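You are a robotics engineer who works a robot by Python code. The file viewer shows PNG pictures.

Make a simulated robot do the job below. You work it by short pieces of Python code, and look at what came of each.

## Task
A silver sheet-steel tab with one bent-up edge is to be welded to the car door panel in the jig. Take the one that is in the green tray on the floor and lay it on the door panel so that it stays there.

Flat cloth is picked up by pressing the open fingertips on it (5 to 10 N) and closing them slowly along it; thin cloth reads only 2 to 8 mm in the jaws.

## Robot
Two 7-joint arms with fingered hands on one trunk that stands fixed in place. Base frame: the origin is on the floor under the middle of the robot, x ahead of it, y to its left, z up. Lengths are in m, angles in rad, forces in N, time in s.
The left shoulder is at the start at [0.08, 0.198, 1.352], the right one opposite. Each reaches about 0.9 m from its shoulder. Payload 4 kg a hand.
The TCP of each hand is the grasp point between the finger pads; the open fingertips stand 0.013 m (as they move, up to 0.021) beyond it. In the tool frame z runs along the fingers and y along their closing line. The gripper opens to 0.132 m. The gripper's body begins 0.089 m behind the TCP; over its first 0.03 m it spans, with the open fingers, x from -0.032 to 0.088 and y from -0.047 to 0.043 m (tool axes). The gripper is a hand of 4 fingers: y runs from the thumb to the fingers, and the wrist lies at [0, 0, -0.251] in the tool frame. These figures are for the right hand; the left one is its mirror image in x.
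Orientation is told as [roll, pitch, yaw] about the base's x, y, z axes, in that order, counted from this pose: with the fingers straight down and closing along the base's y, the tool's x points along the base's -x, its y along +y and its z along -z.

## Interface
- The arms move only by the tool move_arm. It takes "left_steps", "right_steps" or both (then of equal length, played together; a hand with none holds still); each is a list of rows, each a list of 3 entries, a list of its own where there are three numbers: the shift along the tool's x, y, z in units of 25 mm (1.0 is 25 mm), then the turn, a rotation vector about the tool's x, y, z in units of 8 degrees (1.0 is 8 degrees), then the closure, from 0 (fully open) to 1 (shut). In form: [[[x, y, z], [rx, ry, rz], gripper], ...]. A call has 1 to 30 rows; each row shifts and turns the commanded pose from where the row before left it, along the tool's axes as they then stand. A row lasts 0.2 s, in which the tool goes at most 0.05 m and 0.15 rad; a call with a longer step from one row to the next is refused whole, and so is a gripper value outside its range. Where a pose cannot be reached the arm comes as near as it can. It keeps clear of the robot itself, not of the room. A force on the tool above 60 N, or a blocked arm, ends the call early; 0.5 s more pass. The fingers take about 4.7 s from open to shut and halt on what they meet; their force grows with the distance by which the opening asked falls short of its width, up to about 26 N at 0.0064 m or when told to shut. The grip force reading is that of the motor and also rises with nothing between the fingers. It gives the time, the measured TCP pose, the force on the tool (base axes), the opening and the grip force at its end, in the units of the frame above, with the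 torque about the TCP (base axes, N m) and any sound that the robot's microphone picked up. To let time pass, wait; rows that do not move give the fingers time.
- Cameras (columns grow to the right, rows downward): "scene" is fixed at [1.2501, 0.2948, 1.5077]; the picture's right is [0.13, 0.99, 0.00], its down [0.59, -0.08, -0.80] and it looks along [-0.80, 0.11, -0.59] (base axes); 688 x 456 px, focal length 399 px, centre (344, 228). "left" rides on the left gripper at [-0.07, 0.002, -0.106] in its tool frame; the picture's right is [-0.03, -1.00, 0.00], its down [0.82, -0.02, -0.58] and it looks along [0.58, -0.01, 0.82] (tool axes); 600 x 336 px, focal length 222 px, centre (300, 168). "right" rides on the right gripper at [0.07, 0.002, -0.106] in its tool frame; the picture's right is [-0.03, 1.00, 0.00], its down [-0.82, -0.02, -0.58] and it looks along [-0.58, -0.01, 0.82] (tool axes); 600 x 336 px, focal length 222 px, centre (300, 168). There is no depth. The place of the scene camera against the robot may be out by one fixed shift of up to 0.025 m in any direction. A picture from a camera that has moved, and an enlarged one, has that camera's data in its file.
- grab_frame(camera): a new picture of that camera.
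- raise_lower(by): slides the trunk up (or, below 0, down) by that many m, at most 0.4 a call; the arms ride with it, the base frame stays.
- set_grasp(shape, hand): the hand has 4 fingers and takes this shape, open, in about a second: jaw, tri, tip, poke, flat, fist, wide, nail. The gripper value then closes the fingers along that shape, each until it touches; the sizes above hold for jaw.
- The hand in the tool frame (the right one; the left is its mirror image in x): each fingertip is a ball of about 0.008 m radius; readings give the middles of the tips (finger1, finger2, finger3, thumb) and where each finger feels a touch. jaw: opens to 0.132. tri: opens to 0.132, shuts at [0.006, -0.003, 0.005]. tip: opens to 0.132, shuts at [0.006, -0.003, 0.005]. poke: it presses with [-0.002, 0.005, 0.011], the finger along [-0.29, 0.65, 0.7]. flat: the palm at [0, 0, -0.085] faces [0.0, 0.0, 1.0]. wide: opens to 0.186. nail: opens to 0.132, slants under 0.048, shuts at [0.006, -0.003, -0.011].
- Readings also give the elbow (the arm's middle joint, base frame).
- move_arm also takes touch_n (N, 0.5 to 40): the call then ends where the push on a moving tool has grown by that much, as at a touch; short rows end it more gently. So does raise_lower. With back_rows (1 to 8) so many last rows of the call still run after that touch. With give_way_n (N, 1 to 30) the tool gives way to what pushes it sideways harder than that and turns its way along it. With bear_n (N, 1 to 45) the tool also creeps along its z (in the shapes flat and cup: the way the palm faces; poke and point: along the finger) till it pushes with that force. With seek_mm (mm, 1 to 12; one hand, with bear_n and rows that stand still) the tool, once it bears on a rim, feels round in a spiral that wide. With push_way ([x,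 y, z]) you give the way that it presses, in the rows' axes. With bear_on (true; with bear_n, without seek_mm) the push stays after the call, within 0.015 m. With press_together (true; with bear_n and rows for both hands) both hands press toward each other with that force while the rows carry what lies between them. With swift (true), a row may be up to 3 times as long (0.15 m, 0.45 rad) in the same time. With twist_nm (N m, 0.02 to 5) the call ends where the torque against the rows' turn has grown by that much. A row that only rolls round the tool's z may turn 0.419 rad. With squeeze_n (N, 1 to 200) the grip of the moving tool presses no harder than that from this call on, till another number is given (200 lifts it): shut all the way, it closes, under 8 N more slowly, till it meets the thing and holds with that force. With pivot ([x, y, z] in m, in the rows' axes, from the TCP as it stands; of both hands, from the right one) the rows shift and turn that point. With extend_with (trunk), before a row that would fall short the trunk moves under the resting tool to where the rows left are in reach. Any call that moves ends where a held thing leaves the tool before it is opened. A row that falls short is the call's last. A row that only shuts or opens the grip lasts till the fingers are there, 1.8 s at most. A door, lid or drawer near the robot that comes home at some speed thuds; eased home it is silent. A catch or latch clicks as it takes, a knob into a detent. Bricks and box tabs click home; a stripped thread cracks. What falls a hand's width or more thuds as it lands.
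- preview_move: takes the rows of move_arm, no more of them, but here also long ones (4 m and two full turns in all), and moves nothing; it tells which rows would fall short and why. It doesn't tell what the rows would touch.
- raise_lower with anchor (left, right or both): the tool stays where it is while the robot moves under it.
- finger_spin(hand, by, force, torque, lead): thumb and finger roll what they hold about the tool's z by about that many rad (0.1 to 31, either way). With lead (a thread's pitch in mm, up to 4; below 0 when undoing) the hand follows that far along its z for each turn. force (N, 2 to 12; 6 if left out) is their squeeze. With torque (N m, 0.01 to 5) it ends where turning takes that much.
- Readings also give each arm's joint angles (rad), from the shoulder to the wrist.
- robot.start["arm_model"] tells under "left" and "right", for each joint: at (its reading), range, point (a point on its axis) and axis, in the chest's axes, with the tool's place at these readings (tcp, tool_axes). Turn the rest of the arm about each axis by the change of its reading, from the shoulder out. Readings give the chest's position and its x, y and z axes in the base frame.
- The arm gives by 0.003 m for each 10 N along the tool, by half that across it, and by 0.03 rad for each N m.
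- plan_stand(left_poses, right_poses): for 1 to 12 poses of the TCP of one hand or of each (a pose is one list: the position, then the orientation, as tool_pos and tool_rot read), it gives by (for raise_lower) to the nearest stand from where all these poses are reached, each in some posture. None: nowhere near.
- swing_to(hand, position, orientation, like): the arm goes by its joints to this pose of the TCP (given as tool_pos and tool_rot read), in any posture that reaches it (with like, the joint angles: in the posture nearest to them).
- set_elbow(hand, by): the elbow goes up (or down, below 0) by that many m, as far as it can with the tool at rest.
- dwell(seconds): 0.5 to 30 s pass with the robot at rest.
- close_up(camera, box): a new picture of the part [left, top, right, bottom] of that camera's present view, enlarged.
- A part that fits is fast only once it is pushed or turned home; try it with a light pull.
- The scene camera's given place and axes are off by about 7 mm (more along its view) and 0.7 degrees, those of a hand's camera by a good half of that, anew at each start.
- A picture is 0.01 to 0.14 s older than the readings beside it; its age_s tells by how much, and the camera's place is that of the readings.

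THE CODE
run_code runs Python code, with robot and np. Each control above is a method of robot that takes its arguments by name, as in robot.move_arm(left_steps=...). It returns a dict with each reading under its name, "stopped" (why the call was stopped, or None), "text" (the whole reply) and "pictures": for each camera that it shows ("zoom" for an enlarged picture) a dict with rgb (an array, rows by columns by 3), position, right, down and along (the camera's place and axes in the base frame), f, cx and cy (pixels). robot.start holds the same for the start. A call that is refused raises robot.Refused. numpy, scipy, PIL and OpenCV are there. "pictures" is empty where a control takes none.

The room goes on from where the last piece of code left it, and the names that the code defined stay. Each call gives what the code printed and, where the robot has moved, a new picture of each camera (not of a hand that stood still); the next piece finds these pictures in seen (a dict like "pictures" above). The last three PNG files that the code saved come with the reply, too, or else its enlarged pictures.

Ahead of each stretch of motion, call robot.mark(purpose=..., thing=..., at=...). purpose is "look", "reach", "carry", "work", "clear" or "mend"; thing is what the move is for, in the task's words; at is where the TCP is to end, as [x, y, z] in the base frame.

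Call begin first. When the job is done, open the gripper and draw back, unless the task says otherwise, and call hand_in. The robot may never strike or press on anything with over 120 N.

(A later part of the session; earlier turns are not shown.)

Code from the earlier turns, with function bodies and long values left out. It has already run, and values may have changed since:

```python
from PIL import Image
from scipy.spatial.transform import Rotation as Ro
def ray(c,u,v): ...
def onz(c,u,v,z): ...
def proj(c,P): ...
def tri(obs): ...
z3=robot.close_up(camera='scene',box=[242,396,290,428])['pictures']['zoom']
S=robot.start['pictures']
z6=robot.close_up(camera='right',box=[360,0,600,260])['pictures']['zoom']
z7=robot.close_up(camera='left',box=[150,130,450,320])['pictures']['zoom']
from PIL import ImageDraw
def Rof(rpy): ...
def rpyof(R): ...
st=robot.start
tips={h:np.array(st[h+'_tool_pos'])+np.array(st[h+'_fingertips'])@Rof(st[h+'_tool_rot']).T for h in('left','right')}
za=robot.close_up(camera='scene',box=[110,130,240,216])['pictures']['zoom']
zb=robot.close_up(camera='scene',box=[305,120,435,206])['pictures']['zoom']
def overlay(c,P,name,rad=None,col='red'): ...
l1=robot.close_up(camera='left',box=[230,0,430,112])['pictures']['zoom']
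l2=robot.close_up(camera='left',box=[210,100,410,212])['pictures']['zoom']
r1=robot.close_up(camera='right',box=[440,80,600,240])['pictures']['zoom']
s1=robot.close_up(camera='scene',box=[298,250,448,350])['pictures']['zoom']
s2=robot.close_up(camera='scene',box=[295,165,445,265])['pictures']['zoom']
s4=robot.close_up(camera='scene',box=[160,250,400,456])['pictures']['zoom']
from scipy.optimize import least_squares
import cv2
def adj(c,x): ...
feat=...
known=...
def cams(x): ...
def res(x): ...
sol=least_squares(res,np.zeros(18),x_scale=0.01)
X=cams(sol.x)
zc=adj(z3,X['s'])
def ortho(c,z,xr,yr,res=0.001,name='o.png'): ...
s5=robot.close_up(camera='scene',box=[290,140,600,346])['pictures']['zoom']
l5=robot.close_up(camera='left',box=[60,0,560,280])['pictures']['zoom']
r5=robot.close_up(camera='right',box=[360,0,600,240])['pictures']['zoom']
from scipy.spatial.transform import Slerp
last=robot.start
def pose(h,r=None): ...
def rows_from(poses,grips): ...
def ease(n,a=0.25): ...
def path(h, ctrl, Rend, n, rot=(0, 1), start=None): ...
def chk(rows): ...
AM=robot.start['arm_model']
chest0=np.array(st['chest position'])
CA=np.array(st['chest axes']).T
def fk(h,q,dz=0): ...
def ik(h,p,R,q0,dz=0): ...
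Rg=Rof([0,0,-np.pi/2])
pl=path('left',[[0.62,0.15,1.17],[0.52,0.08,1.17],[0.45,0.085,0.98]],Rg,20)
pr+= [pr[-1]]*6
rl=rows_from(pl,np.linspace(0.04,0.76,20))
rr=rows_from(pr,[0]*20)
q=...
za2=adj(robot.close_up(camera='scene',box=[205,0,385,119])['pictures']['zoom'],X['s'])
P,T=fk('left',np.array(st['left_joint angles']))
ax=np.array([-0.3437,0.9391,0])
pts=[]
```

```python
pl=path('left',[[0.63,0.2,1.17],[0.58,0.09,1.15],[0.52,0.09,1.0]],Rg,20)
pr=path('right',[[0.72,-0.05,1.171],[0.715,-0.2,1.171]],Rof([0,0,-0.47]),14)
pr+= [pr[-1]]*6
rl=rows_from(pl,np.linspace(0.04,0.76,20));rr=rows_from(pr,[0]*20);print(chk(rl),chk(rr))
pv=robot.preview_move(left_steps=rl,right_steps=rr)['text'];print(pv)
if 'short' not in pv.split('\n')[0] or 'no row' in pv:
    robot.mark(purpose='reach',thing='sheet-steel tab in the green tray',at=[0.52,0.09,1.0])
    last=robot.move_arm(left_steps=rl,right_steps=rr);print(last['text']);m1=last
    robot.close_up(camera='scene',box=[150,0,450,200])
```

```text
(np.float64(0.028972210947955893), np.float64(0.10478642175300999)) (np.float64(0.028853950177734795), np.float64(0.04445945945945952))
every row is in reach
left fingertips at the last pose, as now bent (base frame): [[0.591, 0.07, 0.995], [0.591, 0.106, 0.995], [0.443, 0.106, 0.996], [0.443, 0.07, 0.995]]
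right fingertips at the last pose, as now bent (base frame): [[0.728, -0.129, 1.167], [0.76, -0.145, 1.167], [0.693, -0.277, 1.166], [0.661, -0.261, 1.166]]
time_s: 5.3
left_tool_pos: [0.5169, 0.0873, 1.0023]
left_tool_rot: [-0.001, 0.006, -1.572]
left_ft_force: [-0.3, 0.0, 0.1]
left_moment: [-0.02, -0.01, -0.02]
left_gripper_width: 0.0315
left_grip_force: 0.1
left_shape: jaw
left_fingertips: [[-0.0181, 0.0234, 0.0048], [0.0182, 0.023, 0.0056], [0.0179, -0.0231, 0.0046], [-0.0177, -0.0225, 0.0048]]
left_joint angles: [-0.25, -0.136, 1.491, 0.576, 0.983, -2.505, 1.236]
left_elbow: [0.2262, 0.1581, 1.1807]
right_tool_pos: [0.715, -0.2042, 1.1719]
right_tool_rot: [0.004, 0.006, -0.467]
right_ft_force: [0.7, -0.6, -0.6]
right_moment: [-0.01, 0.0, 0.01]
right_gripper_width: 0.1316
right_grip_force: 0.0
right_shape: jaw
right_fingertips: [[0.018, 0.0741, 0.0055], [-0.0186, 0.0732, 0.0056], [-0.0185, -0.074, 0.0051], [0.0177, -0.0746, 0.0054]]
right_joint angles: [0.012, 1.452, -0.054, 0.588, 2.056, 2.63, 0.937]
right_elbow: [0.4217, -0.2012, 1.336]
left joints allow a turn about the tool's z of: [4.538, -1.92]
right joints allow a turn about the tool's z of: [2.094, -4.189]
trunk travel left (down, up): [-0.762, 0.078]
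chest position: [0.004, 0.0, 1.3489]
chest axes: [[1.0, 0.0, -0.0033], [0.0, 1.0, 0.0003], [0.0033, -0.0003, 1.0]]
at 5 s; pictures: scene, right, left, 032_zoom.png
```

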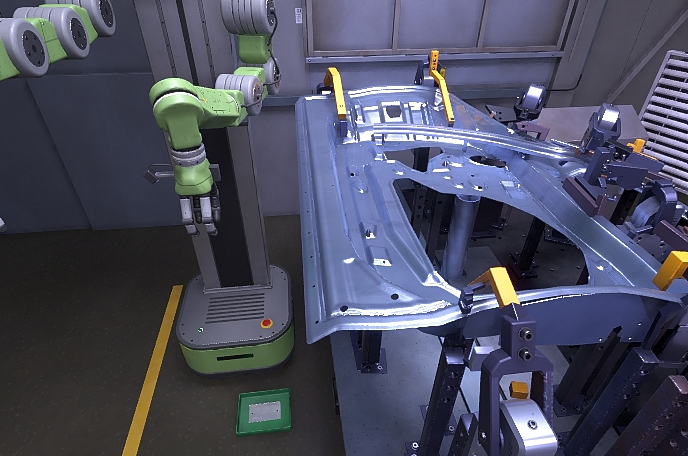

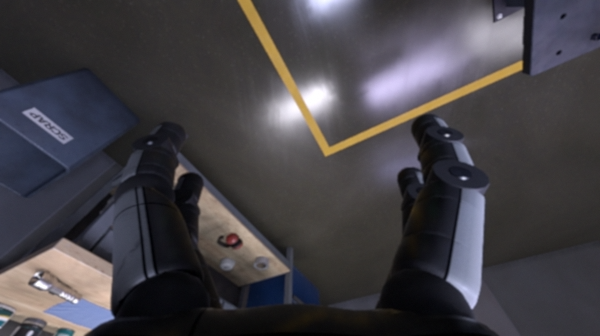

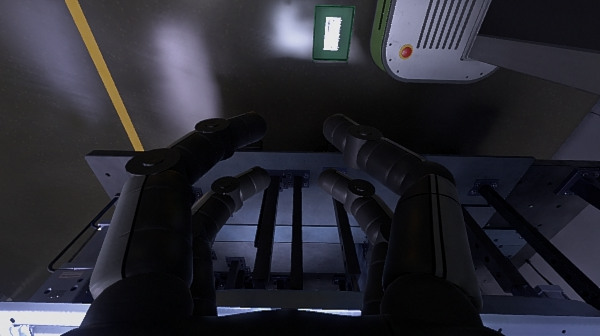

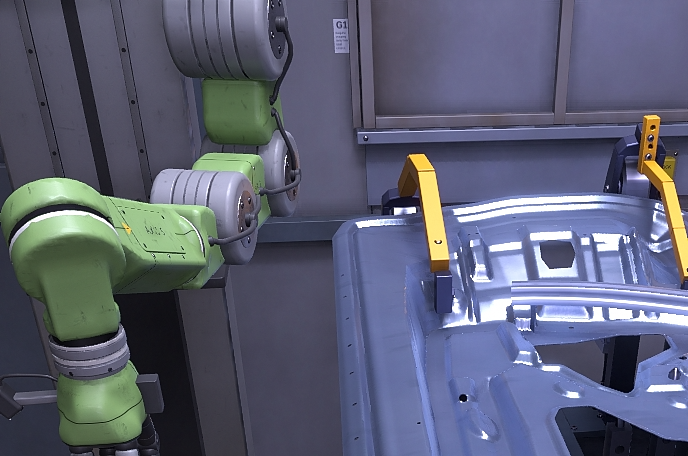

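```python
v1=seen
robot.mark(purpose='reach',thing='sheet-steel tab in the green tray',at=[0.517,0.087,0.70])
last=robot.raise_lower(by=-0.3);print(last['text'])
zz=robot.close_up(camera='scene',box=[150,0,450,200])['pictures']['zoom']
```

```text
time_s: 9.6
left_tool_pos: [0.5168, 0.0874, 0.7021]
left_tool_rot: [-0.001, 0.006, -1.572]
left_ft_force: [0.3, -0.5, -0.1]
left_moment: [-0.03, -0.04, -0.01]
left_gripper_width: 0.0315
left_grip_force: 0.0
left_shape: jaw
left_fingertips: [[-0.0181, 0.0234, 0.0048], [0.0182, 0.023, 0.0056], [0.0179, -0.0231, 0.0046], [-0.0177, -0.0225, 0.0048]]
left_joint angles: [-0.25, -0.112, 1.388, 0.689, 1.04, -2.578, 1.293]
left_elbow: [0.227, 0.1606, 0.8711]
right_tool_pos: [0.7139, -0.2034, 0.872]
right_tool_rot: [0.002, 0.006, -0.467]
right_ft_force: [1.3, -0.1, -0.7]
right_moment: [-0.02, 0.02, -0.01]
right_gripper_width: 0.1316
right_grip_force: 0.1
right_shape: jaw
right_fingertips: [[0.018, 0.0741, 0.0055], [-0.0186, 0.0732, 0.0056], [-0.0185, -0.074, 0.0051], [0.0177, -0.0746, 0.0054]]
right_joint angles: [0.01, 1.499, -0.18, 0.674, 2.044, 2.646, 0.925]
right_elbow: [0.4195, -0.2053, 1.0352]
trunk travel left (down, up): [-0.462, 0.378]
chest position: [0.0032, -0.0008, 1.053]
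chest axes: [[1.0, 0.0, -0.0032], [0.0, 1.0, 0.0002], [0.0032, -0.0002, 1.0]]
at 10 s; pictures: scene, right, left, 035_zoom.png
```

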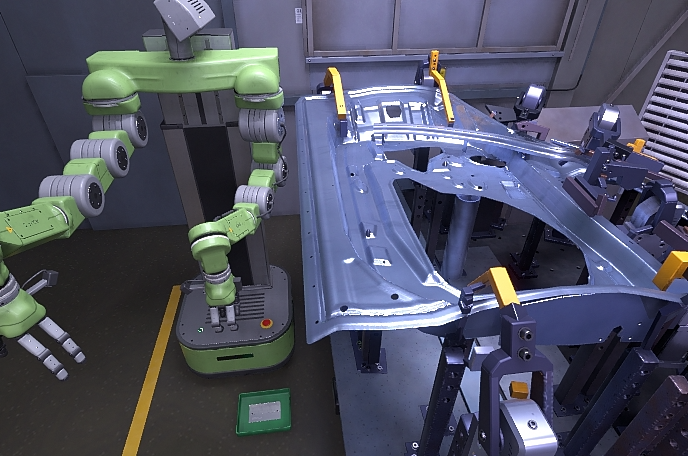

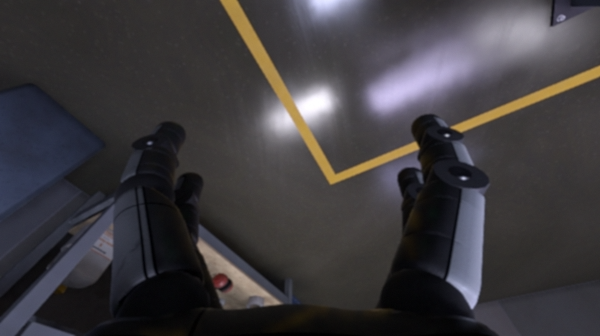

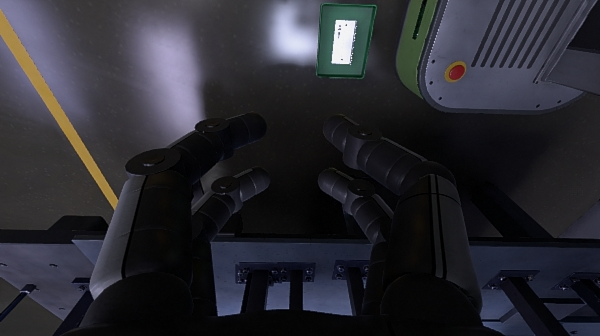

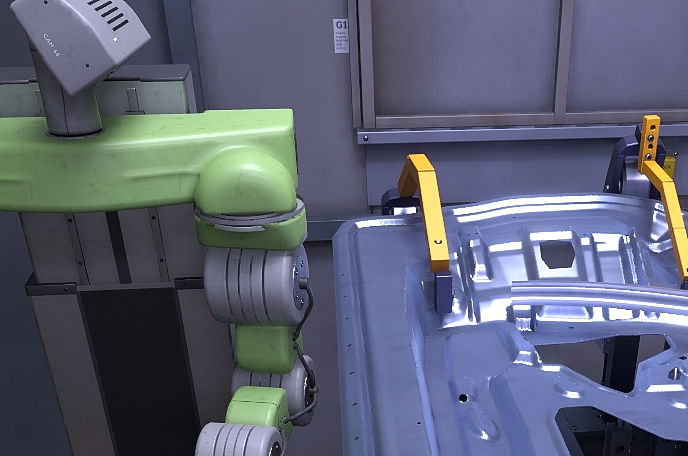

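```python
v2=seen
robot.mark(purpose='reach',thing='sheet-steel tab in the green tray',at=[0.361,0.094,0.085])
last=robot.raise_lower(by=-0.32);print(last['left_tool_pos'],last['stopped'],last['left_ft_force'])
v3=robot.grab_frame(camera='left')['pictures']['left']
pl=path('left',[[0.45,0.09,0.27],[0.365,0.094,0.17],[0.361,0.094,0.085]],Rg,14)
rl=rows_from(pl,[0.76]*14);print(chk(rl))
pv=robot.preview_move(left_steps=rl)['text'];print(pv)
if last['stopped'] is None and pv.startswith('every row'):
    last=robot.move_arm(left_steps=rl);print(last['text'])
    h1=robot.close_up(camera='left',box=[150,10,410,156])['pictures']['zoom']
    hs=robot.close_up(camera='scene',box=[205,360,335,446])['pictures']['zoom']
```

```text
[0.5159, 0.0876, 0.3825] None [0.1, -0.9, -1.2]
(np.float64(0.03201664800423621), np.float64(0.0005864986896590375))
every row is in reach
left fingertips at the last pose, as now bent (base frame): [[0.385, 0.075, 0.079], [0.385, 0.111, 0.079], [0.339, 0.111, 0.079], [0.339, 0.075, 0.079]]
time_s: 18.3
left_tool_pos: [0.3638, 0.0928, 0.0865]
left_tool_rot: [0.001, -0.004, -1.572]
left_ft_force: [0.2, 0.3, 0.0]
left_moment: [0.01, 0.02, -0.02]
left_gripper_width: 0.0316
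left_grip_force: 0.1
left_shape: jaw
left_fingertips: [[-0.0181, 0.0234, 0.0048], [0.0182, 0.023, 0.0056], [0.0179, -0.0231, 0.0046], [-0.0177, -0.0225, 0.0048]]
left_joint angles: [-0.353, -0.468, 0.768, 1.075, 0.492, -1.637, 0.841]
left_elbow: [0.0863, 0.1952, 0.4347]
right_tool_pos: [0.7144, -0.2037, 0.553]
right_tool_rot: [0.002, 0.006, -0.467]
right_ft_force: [0.5, 0.0, -0.3]
right_moment: [0.0, 0.01, -0.02]
right_gripper_width: 0.1316
right_grip_force: 0.1
right_shape: jaw
right_fingertips: [[0.018, 0.0741, 0.0055], [-0.0186, 0.0732, 0.0056], [-0.0185, -0.074, 0.0051], [0.0177, -0.0746, 0.0054]]
right_joint angles: [0.012, 1.506, -0.199, 0.682, 2.047, 2.642, 0.929]
right_elbow: [0.4189, -0.2017, 0.7131]
left joints allow a turn about the tool's z of: [3.84, -2.094]
trunk travel left (down, up): [-0.143, 0.697]
chest position: [0.0019, -0.0007, 0.7333]
chest axes: [[1.0, 0.0, -0.0027], [0.0, 1.0, 0.0002], [0.0027, -0.0002, 1.0]]
at 18 s; pictures: scene, right, left, 041_zoom.png, 042_zoom.png
```

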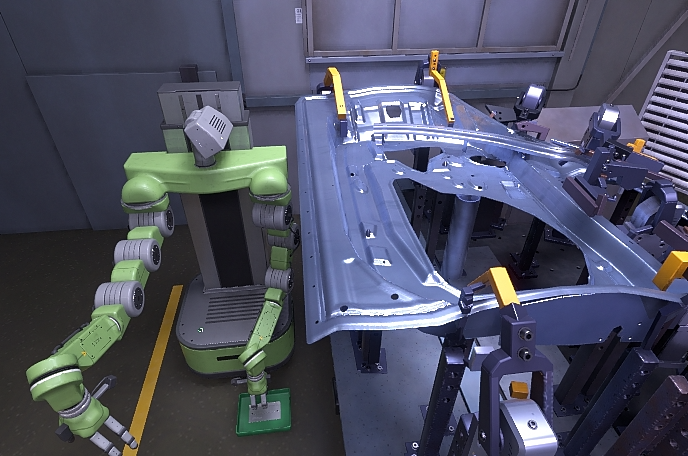

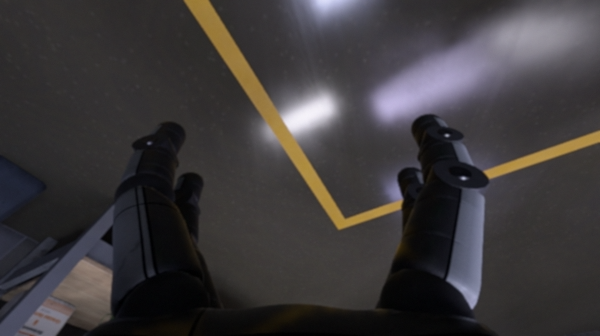

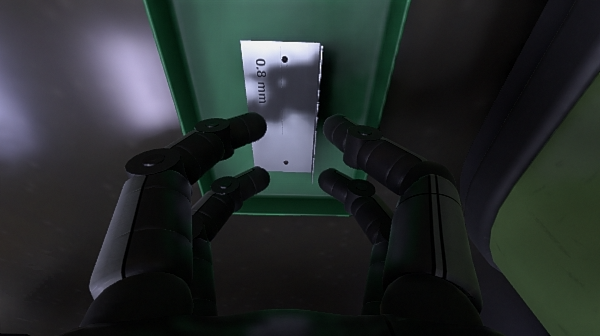

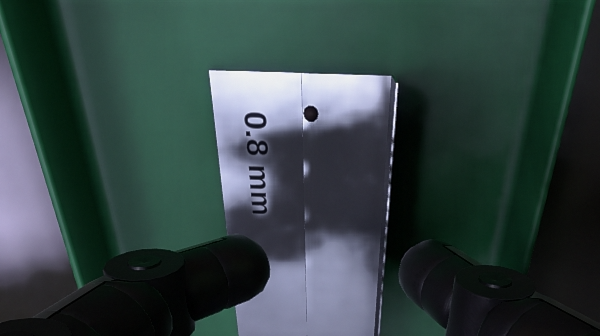

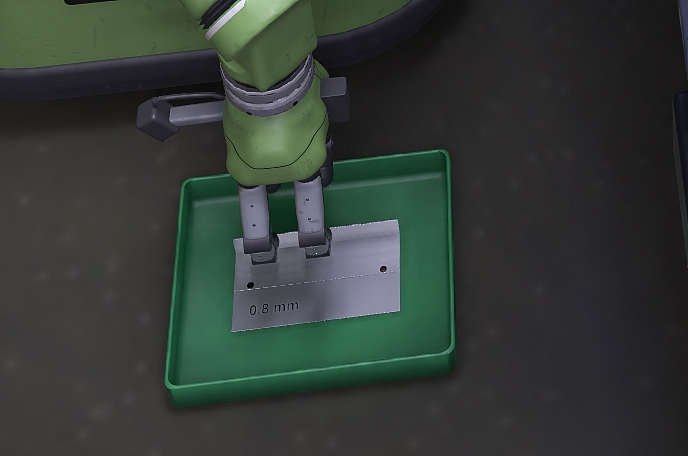

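```python
h2=robot.close_up(camera='left',box=[215,105,365,189])['pictures']['zoom']
p,R=pose('left');tp=p+np.array(last['left_fingertips'])@R.T
def gam(c,g=0.5):
    c=dict(c);c['rgb']=(255*(c['rgb']/255.)**g).astype('u1');return c
overlay(gam(h2),tp,'a.png',0.008);overlay(gam(adj(h2,X['l'])),tp,'b.png',0.008)
for c in (h1,adj(h1,X['l'])):
    print([onz(c,*uv,0.004) for uv in [(209,70),(391,76),(311,113)]],onz(c,397,83,0.023))
Image.fromarray(v3['rgb'][0:130,300:460]).resize((800,650),Image.BICUBIC).save('c.png')
```

```text
[array([0.4084, 0.0418, 0.004 ]), array([0.3495, 0.0421, 0.004 ]), array([0.3756, 0.0536, 0.004 ])] [0.3491 0.042  0.023 ]
[array([0.4058, 0.0395, 0.004 ]), array([0.3469, 0.0396, 0.004 ]), array([0.373 , 0.0512, 0.004 ])] [0.3465 0.0396 0.023 ]
at 18 s; pictures: a.png, b.png, c.png
```

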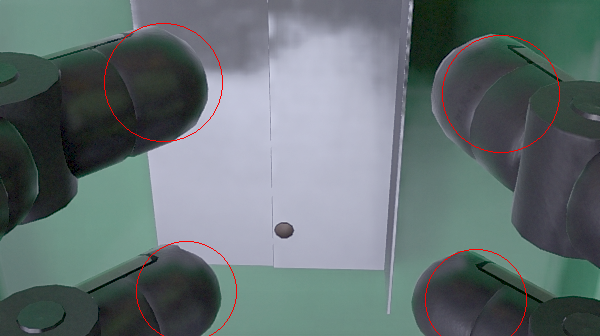

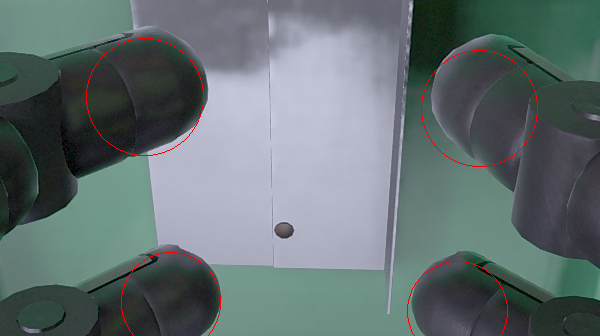

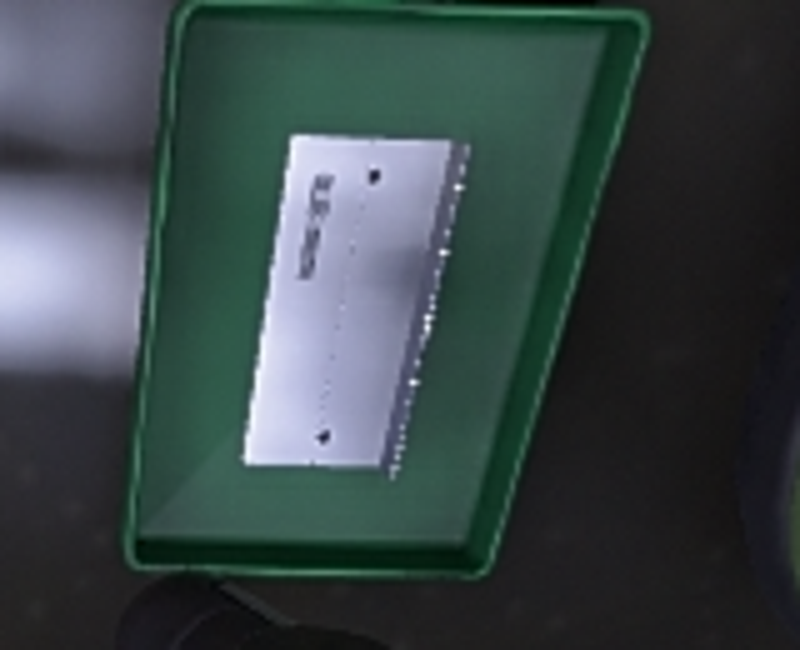

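```python
XL=X['l'].copy();XL[1]*=0.3;XL[3]*=0.3;XL[0]*=0.85
A=lambda c:adj(c,XL)
f=lambda u,v:(A(v3),300+u/5,v/5)
print(tri([(A(h1),209,70),f(291,135)]),tri([(A(h1),311,113),f(374,176)]),tri([(A(h2),284,230),f(323,437)]),sep='\n')
print(tri([(A(h1),397,83),f(470,144)]),tri([(A(h2),389,313),f(394,478)]),tri([(A(h2),385,270),f(381,466)]),sep='\n')
for z in (0.002,0.004,0.006):
    print(z,onz(A(h1),209,70,z),onz(A(h1),391,76,z),onz(A(h2),385,270,z),[onz(A(h2),389,313,z+h) for h in (0.018,0.02)])
print('tray',[onz(A(seen['left']),*uv,0.03) for uv in [(409,0),(383,112),(350,213)]])
```

```text
(array([0.4065, 0.0406, 0.0028]), [array([-0.1, -0.7]), array([-0. ,  0.1])])
(array([0.3733, 0.0525, 0.0044]), [array([0., 0.]), array([-0., -0.])])
(array([0.3735, 0.1485, 0.0043]), [array([-0.6, -0.6]), array([0.1, 0.1])])
(array([0.3468, 0.0406, 0.0233]), [array([-0.1, -0.9]), array([-0. ,  0.1])])
(array([0.3468, 0.1586, 0.025 ]), [array([-0.1, -0.1]), array([0., 0.])])
(array([0.3469, 0.1592, 0.0063]), [array([0.2, 0.1]), array([-0., -0.])])
0.002 [0.4067 0.0409 0.002 ] [0.347  0.0411 0.002 ] [0.3466 0.1623 0.002 ] [array([0.3463, 0.1626, 0.02  ]), array([0.3465, 0.161 , 0.022 ])]
0.004 [0.4062 0.0407 0.004 ] [0.3472 0.0409 0.004 ] [0.3468 0.1609 0.004 ] [array([0.3465, 0.161 , 0.022 ]), array([0.3467, 0.1594, 0.024 ])]
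0.006 [0.4058 0.0405 0.006 ] [0.3473 0.0407 0.006 ] [0.3469 0.1594 0.006 ] [array([0.3467, 0.1594, 0.024 ]), array([0.3469, 0.1578, 0.026 ])]
tray [array([0.2982, 0.0148, 0.03  ]), array([0.2971, 0.0833, 0.03  ]), array([0.3054, 0.1934, 0.03  ])]
at 18 s; pictures: none, as the robot has not moved
```

```python
h3=robot.close_up(camera='left',box=[290,90,490,230])['pictures']['zoom']
Image.fromarray(gam(h3,0.45)['rgb']).resize((1200,672),Image.BICUBIC).save('a.png')
def ontool(c,u,v,xt):
    o,d=ray(c,u,v);o=R.T@(o-p);d=R.T@d;return o+d*(xt-o[0])/d[0]
c=A(seen['left'])
for uv,xt in [((211,124),-0.028),((153,162),-0.029),((366,131),-0.028),((440,165),-0.02),((400,147),-0.018),((361,187),0.008),((226,184),0.008)]:
    print(uv,ontool(c,*uv,xt))
print([onz(*f(*uv),0.03) for uv in [(643,20),(488,568),(182,8),(130,562)]])
```

```text
(211, 124) [-0.028   0.0375 -0.0143]
(153, 162) [-0.029   0.0455 -0.0471]
(366, 131) [-0.028  -0.0318 -0.0176]
(440, 165) [-0.02   -0.0609 -0.0314]
(400, 147) [-0.018  -0.0514 -0.0134]
(361, 187) [ 0.008  -0.0373 -0.013 ]
(226, 184) [ 0.008   0.0371 -0.0128]
[array([0.3013, 0.0036, 0.03  ]), array([0.2989, 0.1945, 0.03  ]), array([0.4552, 0.0047, 0.03  ]), array([0.4541, 0.1959, 0.03  ])]
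at 18 s; pictures: a.png
```

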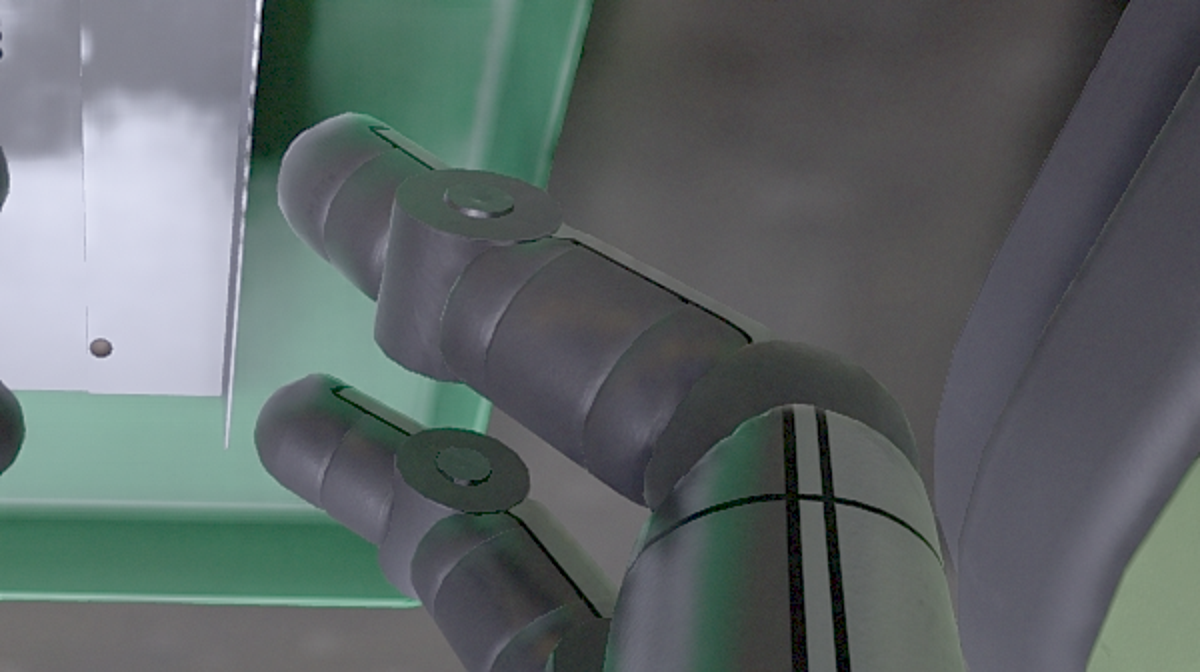

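```python
G=np.array([0.3475,0.100,0.0205])
robot.mark(purpose='reach',thing='sheet-steel tab in the green tray',at=list(G))
pl=path('left',[[0.3475,0.100,0.065],[0.3475,0.100,0.05],G],Rg,10)
rl=rows_from(pl,[0.80,0.84]+[0.86]*8)
last=robot.move_arm(left_steps=rl,touch_n=4);print(last['text'])
h4=robot.close_up(camera='left',box=[170,70,450,260])['pictures']['zoom']
Image.fromarray(gam(h4,0.6)['rgb']).save('a.png')
```

```text
time_s: 21.7
left_tool_pos: [0.3479, 0.0999, 0.0199]
left_tool_rot: [0.001, -0.004, -1.572]
left_ft_force: [0.0, 0.3, 2.2]
left_moment: [0.01, -0.01, 0.03]
left_gripper_width: 0.0197
left_grip_force: 0.0
left_shape: jaw
left_fingertips: [[-0.0178, 0.0175, 0.0047], [0.0178, 0.0157, 0.0051], [0.0187, -0.0162, 0.0058], [-0.0181, -0.0166, 0.0051]]
left_touch: [[-0.0171, 0.0151, 0.0139], [0.0196, 0.0152, 0.0142], -, -]
left_joint angles: [-0.347, -0.361, 0.597, 0.944, 0.396, -1.389, 0.74]
left_elbow: [0.0947, 0.1906, 0.4212]
right_tool_pos: [0.7143, -0.2037, 0.5531]
right_tool_rot: [0.004, 0.006, -0.467]
right_ft_force: [-0.1, -1.0, 0.2]
right_moment: [-0.01, 0.02, -0.01]
right_gripper_width: 0.1316
right_grip_force: 0.0
right_shape: jaw
right_fingertips: [[0.018, 0.0741, 0.0055], [-0.0186, 0.0732, 0.0056], [-0.0185, -0.074, 0.0051], [0.0177, -0.0746, 0.0054]]
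right_joint angles: [0.012, 1.506, -0.199, 0.682, 2.047, 2.642, 0.929]
right_elbow: [0.4189, -0.2017, 0.7131]
left joints allow a turn about the tool's z of: [0.873, -2.269]
trunk travel left (down, up): [-0.143, 0.697]
chest position: [0.0018, -0.0008, 0.7333]
chest axes: [[1.0, 0.0, -0.0025], [0.0, 1.0, 0.0002], [0.0025, -0.0002, 1.0]]
at 22 s; pictures: scene, left, a.png
```

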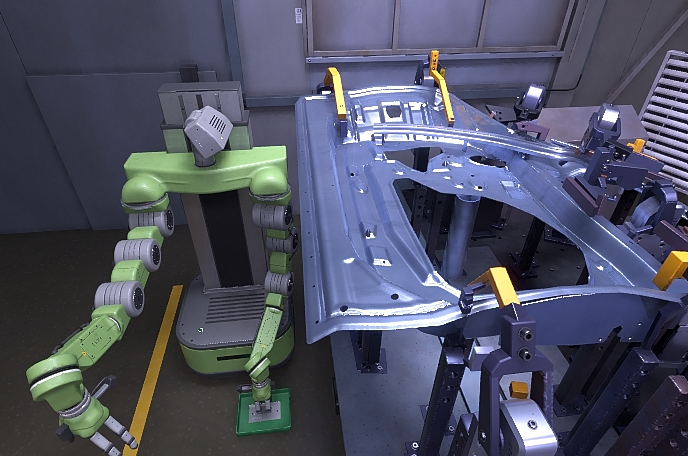

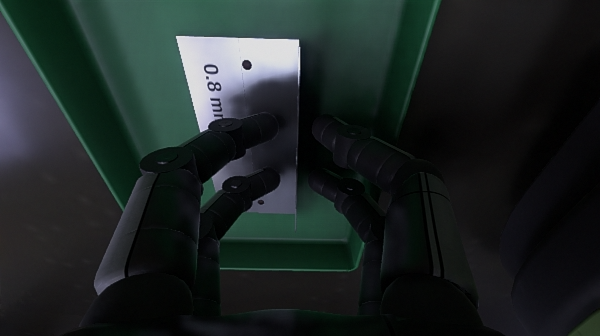

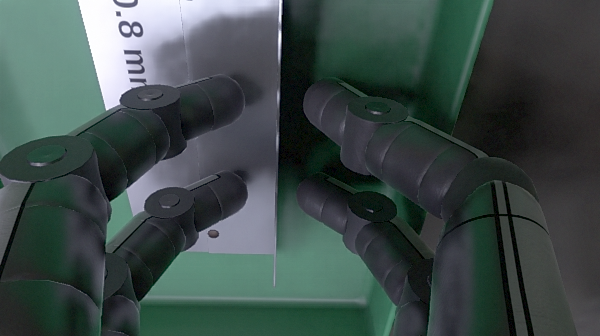

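```python
robot.mark(purpose='reach',thing='sheet-steel tab in the green tray',at=[0.3475,0.100,0.021])
Z=[0,0,0]
last=robot.move_arm(left_steps=[[[0,-0.02,-0.05],Z,0.86],[Z,Z,1.0],[Z,Z,1.0],[Z,Z,1.0]]);
def show(r): print('\n'.join(l for l in r['text'].split('\n') if not l.startswith('right') and not l.startswith('chest axes')),r['stopped'])
show(last)
h5=robot.close_up(camera='left',box=[150,20,450,260])['pictures']['zoom']
Image.fromarray(gam(h5,0.6)['rgb']).save('a.png')
```

```text
time_s: 23.8
left_tool_pos: [0.3464, 0.1005, 0.02]
left_tool_rot: [0.001, -0.004, -1.572]
left_ft_force: [0.1, -0.1, 0.1]
left_mean force: [-0.01, -0.33, -0.08]
left_moment: [0.0, -0.02, -0.02]
left_gripper_width: 0.0
left_grip_force: 26.0
left_shape: jaw
left_fingertips: [[-0.018, 0.0052, 0.0038], [0.0179, 0.0051, 0.0041], [0.018, -0.0048, 0.0042], [-0.0182, -0.0051, 0.005]]
left_touch: [[-0.0178, 0.0008, 0.0044], [0.0176, -0.0001, 0.0034], [0.0184, -0.0009, 0.0038], [-0.0182, 0.0003, 0.0035]]
left_joint angles: [-0.347, -0.365, 0.6, 0.948, 0.398, -1.393, 0.742]
left_elbow: [0.0927, 0.1925, 0.4197]
left joints allow a turn about the tool's z of: [0.873, -2.269]
trunk travel left (down, up): [-0.143, 0.697]
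chest position: [0.0019, -0.0007, 0.7333] None
at 24 s; pictures: scene, left, a.png
```

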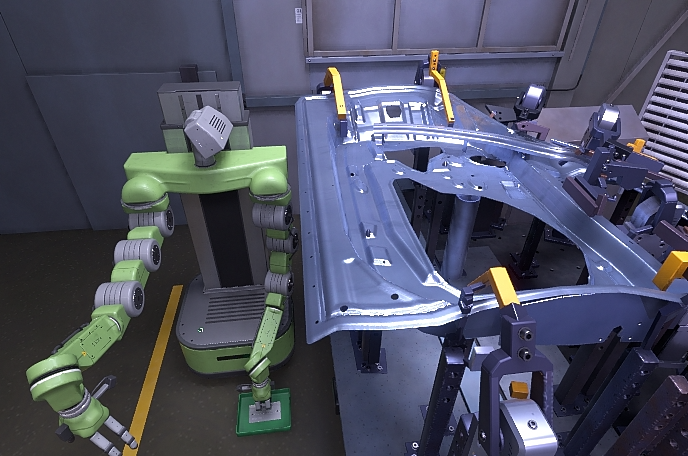

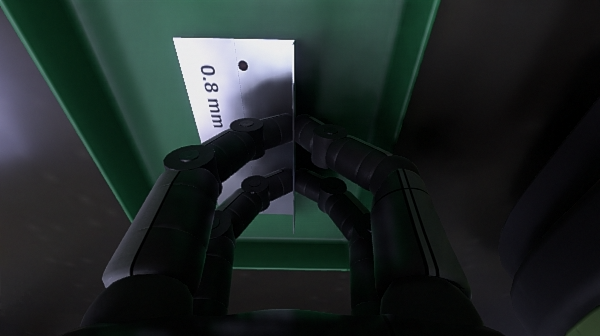

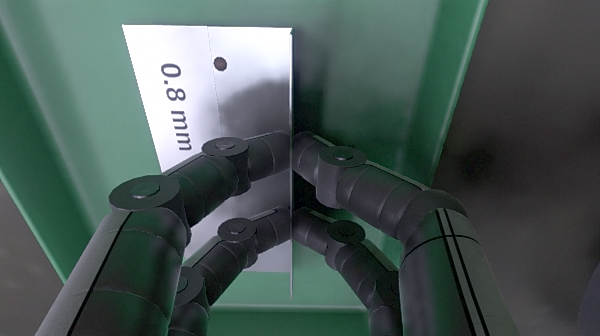

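```python
robot.mark(purpose='carry',thing='sheet-steel tab',at=[0.52,0.09,0.40])
pl=path('left',[[0.3464,0.1005,0.12],[0.36,0.1,0.18],[0.52,0.09,0.40]],Rg,20)
rl=rows_from(pl,[1.0]*20);print(chk(rl))
pv=robot.preview_move(left_steps=rl)['text'];print(pv)
if pv.startswith('every row'):
    last=robot.move_arm(left_steps=rl);show(last)
    h6=robot.close_up(camera='left',box=[150,20,450,260])['pictures']['zoom']
    Image.fromarray(gam(h6,0.6)['rgb']).save('a.png')
```

```text
(np.float64(0.028428048435401546), np.float64(0.00028630994166022))
every row is in reach
left fingertips at the last pose, as now bent (base frame): [[0.525, 0.07, 0.396], [0.524, 0.106, 0.396], [0.514, 0.106, 0.396], [0.515, 0.07, 0.396]]
time_s: 28.2
left_tool_pos: [0.5211, 0.0878, 0.4007]
left_tool_rot: [0.0, 0.004, -1.57]
left_ft_force: [0.5, 0.0, 0.0]
left_moment: [-0.01, 0.02, 0.02]
left_gripper_width: 0.0
left_grip_force: 26.1
left_shape: jaw
left_fingertips: [[-0.018, 0.0052, 0.0038], [0.0179, 0.0051, 0.0041], [0.018, -0.0048, 0.0042], [-0.0182, -0.0051, 0.005]]
left_touch: [[-0.0186, 0.0013, 0.0045], [0.0186, 0.0001, 0.004], [0.018, -0.0012, 0.0039], [-0.0182, 0.0001, 0.0045]]
left_joint angles: [-0.248, -0.086, 1.454, 0.606, 1.056, -2.595, 1.307]
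left_elbow: [0.2357, 0.1596, 0.5651]
left joints allow a turn about the tool's z of: [4.538, -1.745]
trunk travel left (down, up): [-0.143, 0.697]
chest position: [0.0024, -0.0008, 0.7326] None
at 28 s; pictures: scene, left, a.png
```

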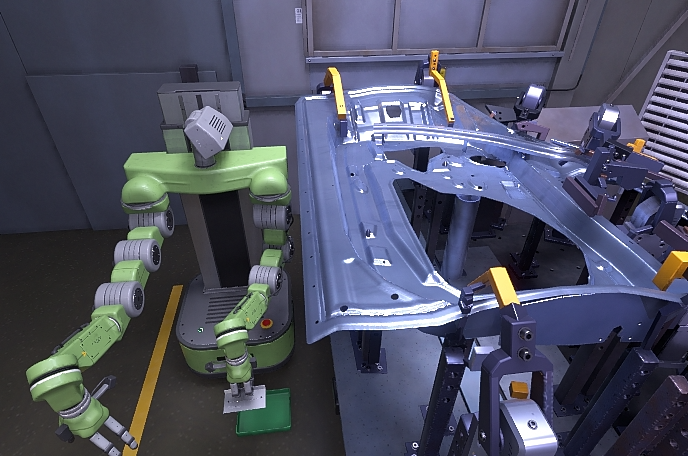

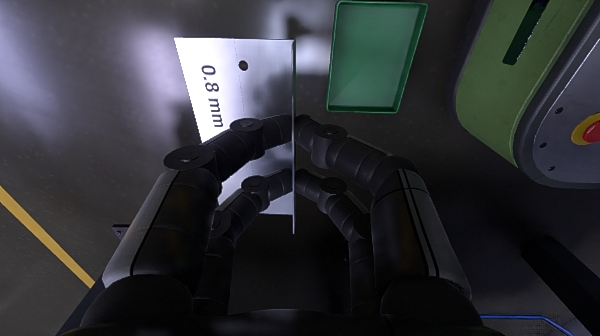

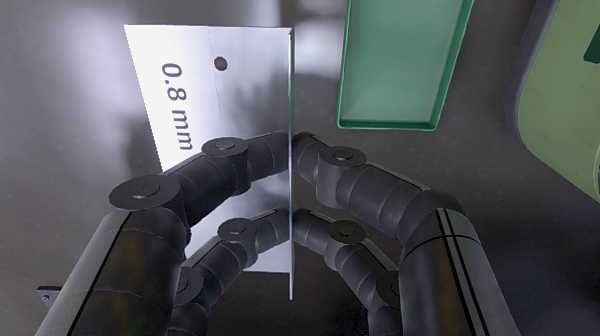

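```python
robot.mark(purpose='carry',thing='sheet-steel tab',at=[0.52,0.088,1.09])
last=robot.raise_lower(by=0.39);print(last['left_tool_pos'],last['stopped'],last['left_grip_force'])
if last['stopped'] is None:
    last=robot.raise_lower(by=0.30);show(last)
h7=robot.close_up(camera='left',box=[100,112,500,336])['pictures']['zoom']
s6=robot.close_up(camera='scene',box=[315,165,435,245])['pictures']['zoom']
```

```text
[0.521, 0.0855, 0.6587] None 26.3
time_s: 37.9
left_tool_pos: [0.5219, 0.0876, 0.9581]
left_tool_rot: [0.0, 0.005, -1.57]
left_ft_force: [0.0, 0.7, -0.7]
left_moment: [0.01, -0.01, 0.0]
left_gripper_width: 0.001
left_grip_force: 25.9
left_shape: jaw
left_fingertips: [[-0.0175, 0.0054, 0.0034], [0.0184, 0.0057, 0.0035], [0.0183, -0.0053, 0.003], [-0.0174, -0.0051, 0.0044]]
left_touch: [[-0.0176, 0.0011, 0.0028], [0.0177, -0.0006, 0.0033], [0.0178, -0.0013, 0.0042], [-0.0181, 0.0001, 0.0036]]
left_joint angles: [-0.25, -0.094, 1.562, 0.501, 1.044, -2.583, 1.299]
left_elbow: [0.2313, 0.1598, 1.1257]
trunk travel left (down, up): [-0.686, 0.154]
chest position: [0.0047, 0.0004, 1.2734] None
at 38 s; pictures: scene, right, left, 058_zoom.png, 059_zoom.png
```

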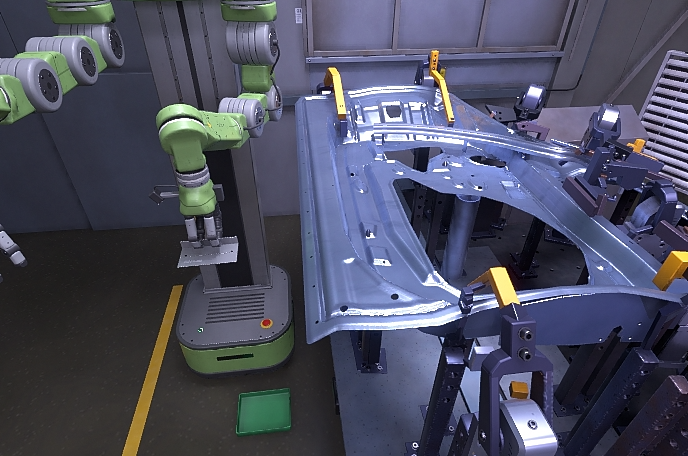

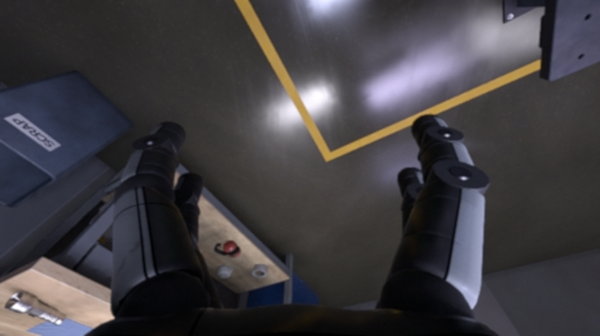

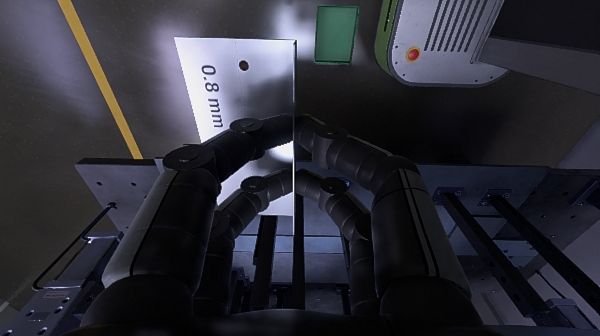

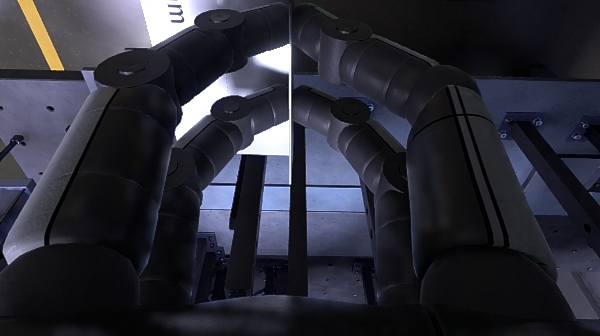

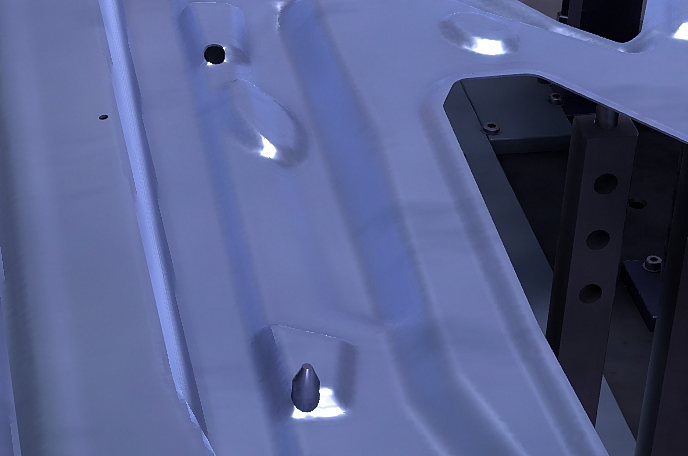

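```python
print(last['text'])
n1=robot.close_up(camera='scene',box=[298,250,448,350])['pictures']['zoom']
n5=robot.close_up(camera='scene',box=[290,140,600,346])['pictures']['zoom']
g=lambda c:cv2.cvtColor(c['rgb'],cv2.COLOR_RGB2GRAY).astype('f4')
print(cv2.phaseCorrelate(g(s1),g(n1)),cv2.phaseCorrelate(g(s5),g(n5)))
Image.fromarray(np.clip(np.abs(g(S['scene'])-g(seen['scene']))*4,0,255).astype('u1')).save('a.png')
zz2=robot.close_up(camera='scene',box=[200,0,380,150])['pictures']['zoom'];Image.fromarray(zz2['rgb']).save('b.png')
```

```text
time_s: 37.9
left_tool_pos: [0.5219, 0.0876, 0.9581]
left_tool_rot: [0.0, 0.005, -1.57]
left_ft_force: [0.0, 0.7, -0.7]
left_moment: [0.01, -0.01, 0.0]
left_gripper_width: 0.001
left_grip_force: 25.9
left_shape: jaw
left_fingertips: [[-0.0175, 0.0054, 0.0034], [0.0184, 0.0057, 0.0035], [0.0183, -0.0053, 0.003], [-0.0174, -0.0051, 0.0044]]
left_touch: [[-0.0176, 0.0011, 0.0028], [0.0177, -0.0006, 0.0033], [0.0178, -0.0013, 0.0042], [-0.0181, 0.0001, 0.0036]]
left_joint angles: [-0.25, -0.094, 1.562, 0.501, 1.044, -2.583, 1.299]
left_elbow: [0.2313, 0.1598, 1.1257]
right_tool_pos: [0.7172, -0.2035, 1.1089]
right_tool_rot: [0.002, 0.006, -0.467]
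right_ft_force: [-0.8, -0.1, 0.3]
right_moment: [0.0, 0.0, 0.06]
right_gripper_width: 0.1316
right_grip_force: 0.1
right_shape: jaw
right_fingertips: [[0.018, 0.0741, 0.0055], [-0.0186, 0.0732, 0.0056], [-0.0185, -0.074, 0.0051], [0.0177, -0.0746, 0.0054]]
right_joint angles: [0.012, 1.562, -0.211, 0.637, 2.053, 2.637, 0.932]
right_elbow: [0.4187, -0.2007, 1.2721]
trunk travel left (down, up): [-0.686, 0.154]
chest position: [0.0047, 0.0004, 1.2734]
chest axes: [[1.0, 0.0, -0.0036], [0.0, 1.0, 0.0003], [0.0036, -0.0003, 1.0]]
((-0.002831616388391467, -0.019572850424196986), 0.9779903639466674) ((0.0036397889425074936, 0.004526543259601112), 0.8840638067104198)
at 38 s; pictures: a.png, b.png
```

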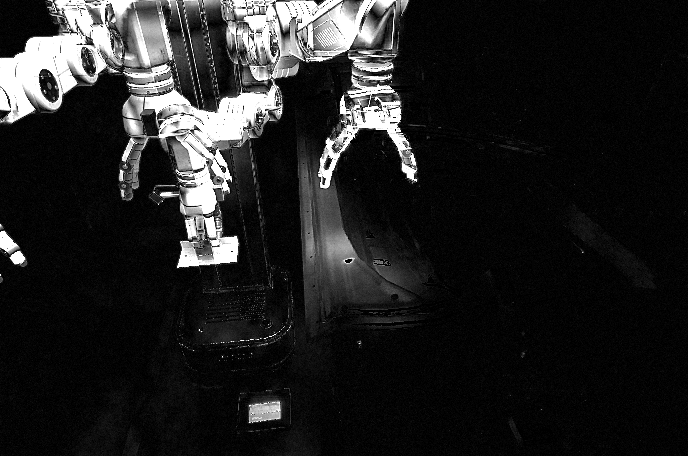

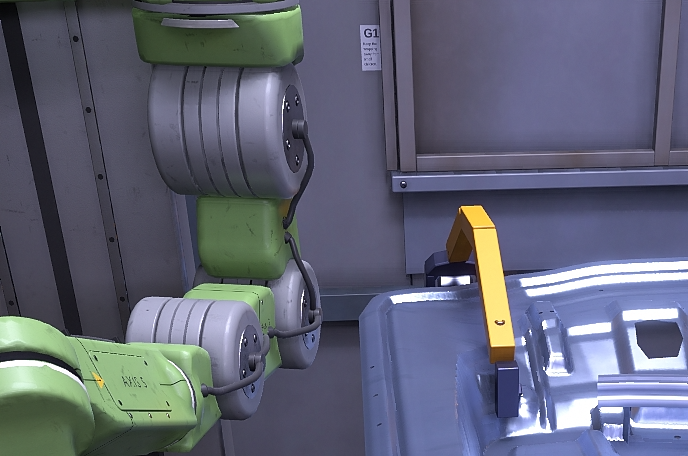

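```python
H=[0.375,0.486,0.99]
robot.mark(purpose='carry',thing='sheet-steel tab',at=H)
last=robot.raise_lower(by=0.15);show(last)
Rp=Rof([0,0,-np.pi+0.001])
pl=path('left',[[0.55,0.28,1.12],[0.47,0.47,1.13],[0.385,0.486,1.08],H],Rp,24,rot=(0,0.85))
rl=rows_from(pl,[1.0]*24);print(chk(rl))
corn=np.array([[sx*0.06,y,0.016] for sx in(-1,1) for y in (0,0.06)])
low=min(c[2] for p_,R_ in pl for c in p_+corn@R_.T if 0.26<c[1]<0.41);print('lowest over rim',low)
pv=robot.preview_move(left_steps=rl)['text'];print(pv)
if last['stopped'] is None and low>1.06 and pv.startswith('every row'):
    last=robot.move_arm(left_steps=rl);show(last)
    h8=robot.close_up(camera='left',box=[100,0,500,224])['pictures']['zoom']
    s7=robot.close_up(camera='scene',box=[240,40,480,260])['pictures']['zoom']
```

```text
time_s: 40.2
left_tool_pos: [0.5209, 0.0864, 1.1084]
left_tool_rot: [0.0, 0.005, -1.57]
left_ft_force: [0.7, -0.6, -0.1]
left_moment: [0.01, 0.01, -0.04]
left_gripper_width: 0.001
left_grip_force: 25.7
left_shape: jaw
left_fingertips: [[-0.0175, 0.0054, 0.0034], [0.0184, 0.0057, 0.0035], [0.0183, -0.0053, 0.003], [-0.0174, -0.0051, 0.0044]]
left_touch: [[-0.0186, 0.0013, 0.0037], [0.0178, 0.0007, 0.0027], [0.0187, 0.0002, 0.0045], [-0.0192, 0.0006, 0.0044]]
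left_joint angles: [-0.25, -0.094, 1.553, 0.511, 1.045, -2.583, 1.299]
left_elbow: [0.2273, 0.156, 1.2764]
trunk travel left (down, up): [-0.836, 0.004]
chest position: [0.005, -0.0008, 1.4257] None
(np.float64(0.028486337075849223), np.float64(0.10265352319280108))
lowest over rim 1.0487420171166641
every row is in reach
left fingertips at the last pose, as now bent (base frame): [[0.356, 0.482, 0.987], [0.392, 0.482, 0.987], [0.392, 0.492, 0.987], [0.356, 0.492, 0.986]]
at 40 s; pictures: scene, right, left
```

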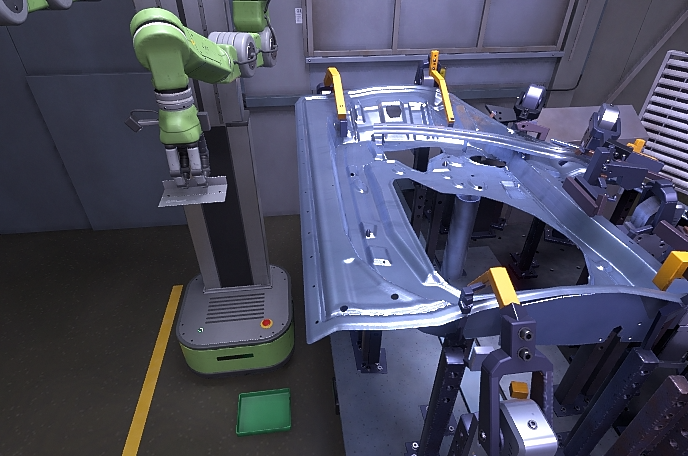

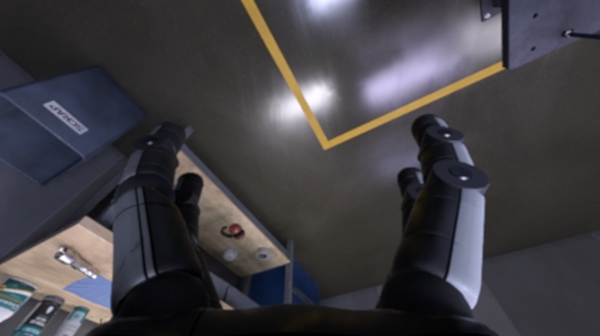

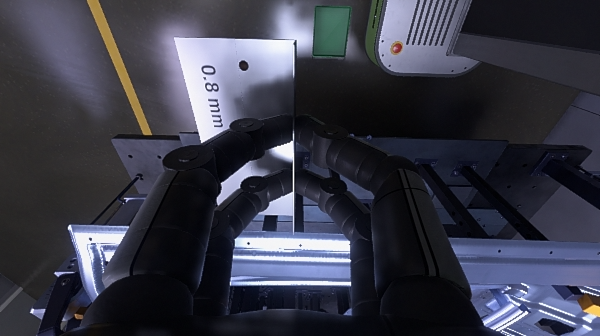

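```python
v4=seen
h7=robot.close_up(camera='left',box=[200,200,400,312])['pictures']['zoom']
pl=path('left',[[0.55,0.30,1.12],[0.46,0.49,1.14],[0.385,0.495,1.10],H],Rp,24,rot=(0,0.8))
rl=rows_from(pl,[1.0]*24);print(chk(rl))
low=min(c[2] for p_,R_ in pl for c in p_+corn@R_.T if 0.26<c[1]<0.41);print('lowest over rim',low)
pv=robot.preview_move(left_steps=rl)['text'];print(pv)
if low>1.06 and pv.startswith('every row'):
    robot.mark(purpose='carry',thing='sheet-steel tab',at=H)
    last=robot.move_arm(left_steps=rl);show(last)
    h8=robot.close_up(camera='left',box=[100,0,500,224])['pictures']['zoom']
    s7=robot.close_up(camera='scene',box=[240,40,480,260])['pictures']['zoom']
```

```text
(np.float64(0.029484595876199938), np.float64(0.10906936839235132))
lowest over rim 1.074953129638424
every row is in reach
left fingertips at the last pose, as now bent (base frame): [[0.356, 0.482, 0.986], [0.392, 0.482, 0.986], [0.392, 0.492, 0.986], [0.356, 0.492, 0.985]]
time_s: 45.9
left_tool_pos: [0.3756, 0.4861, 0.9894]
left_tool_rot: [-0.001, 0.002, 3.14]
left_ft_force: [-0.2, -0.3, -0.6]
left_moment: [0.03, 0.01, 0.0]
left_gripper_width: 0.0013
left_grip_force: 25.7
left_shape: jaw
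left_fingertips: [[-0.0175, 0.0054, 0.0034], [0.0173, 0.0052, 0.0042], [0.0185, -0.0053, 0.0037], [-0.0173, -0.0048, 0.004]]
left_touch: [[-0.0172, 0.0007, 0.0036], [0.018, 0.0006, 0.0044], [0.0183, -0.0007, 0.0035], [-0.0183, 0.0001, 0.0038]]
left_joint angles: [0.78, -0.302, 1.227, 0.925, 0.871, -2.342, -1.484]
left_elbow: [0.1551, 0.2714, 1.192]
left joints allow a turn about the tool's z of: [1.92, -4.538]
trunk travel left (down, up): [-0.836, 0.004]
chest position: [0.0038, 0.0015, 1.4248] None
at 46 s; pictures: scene, left, 067_zoom.png, 070_zoom.png, 071_zoom.png
```

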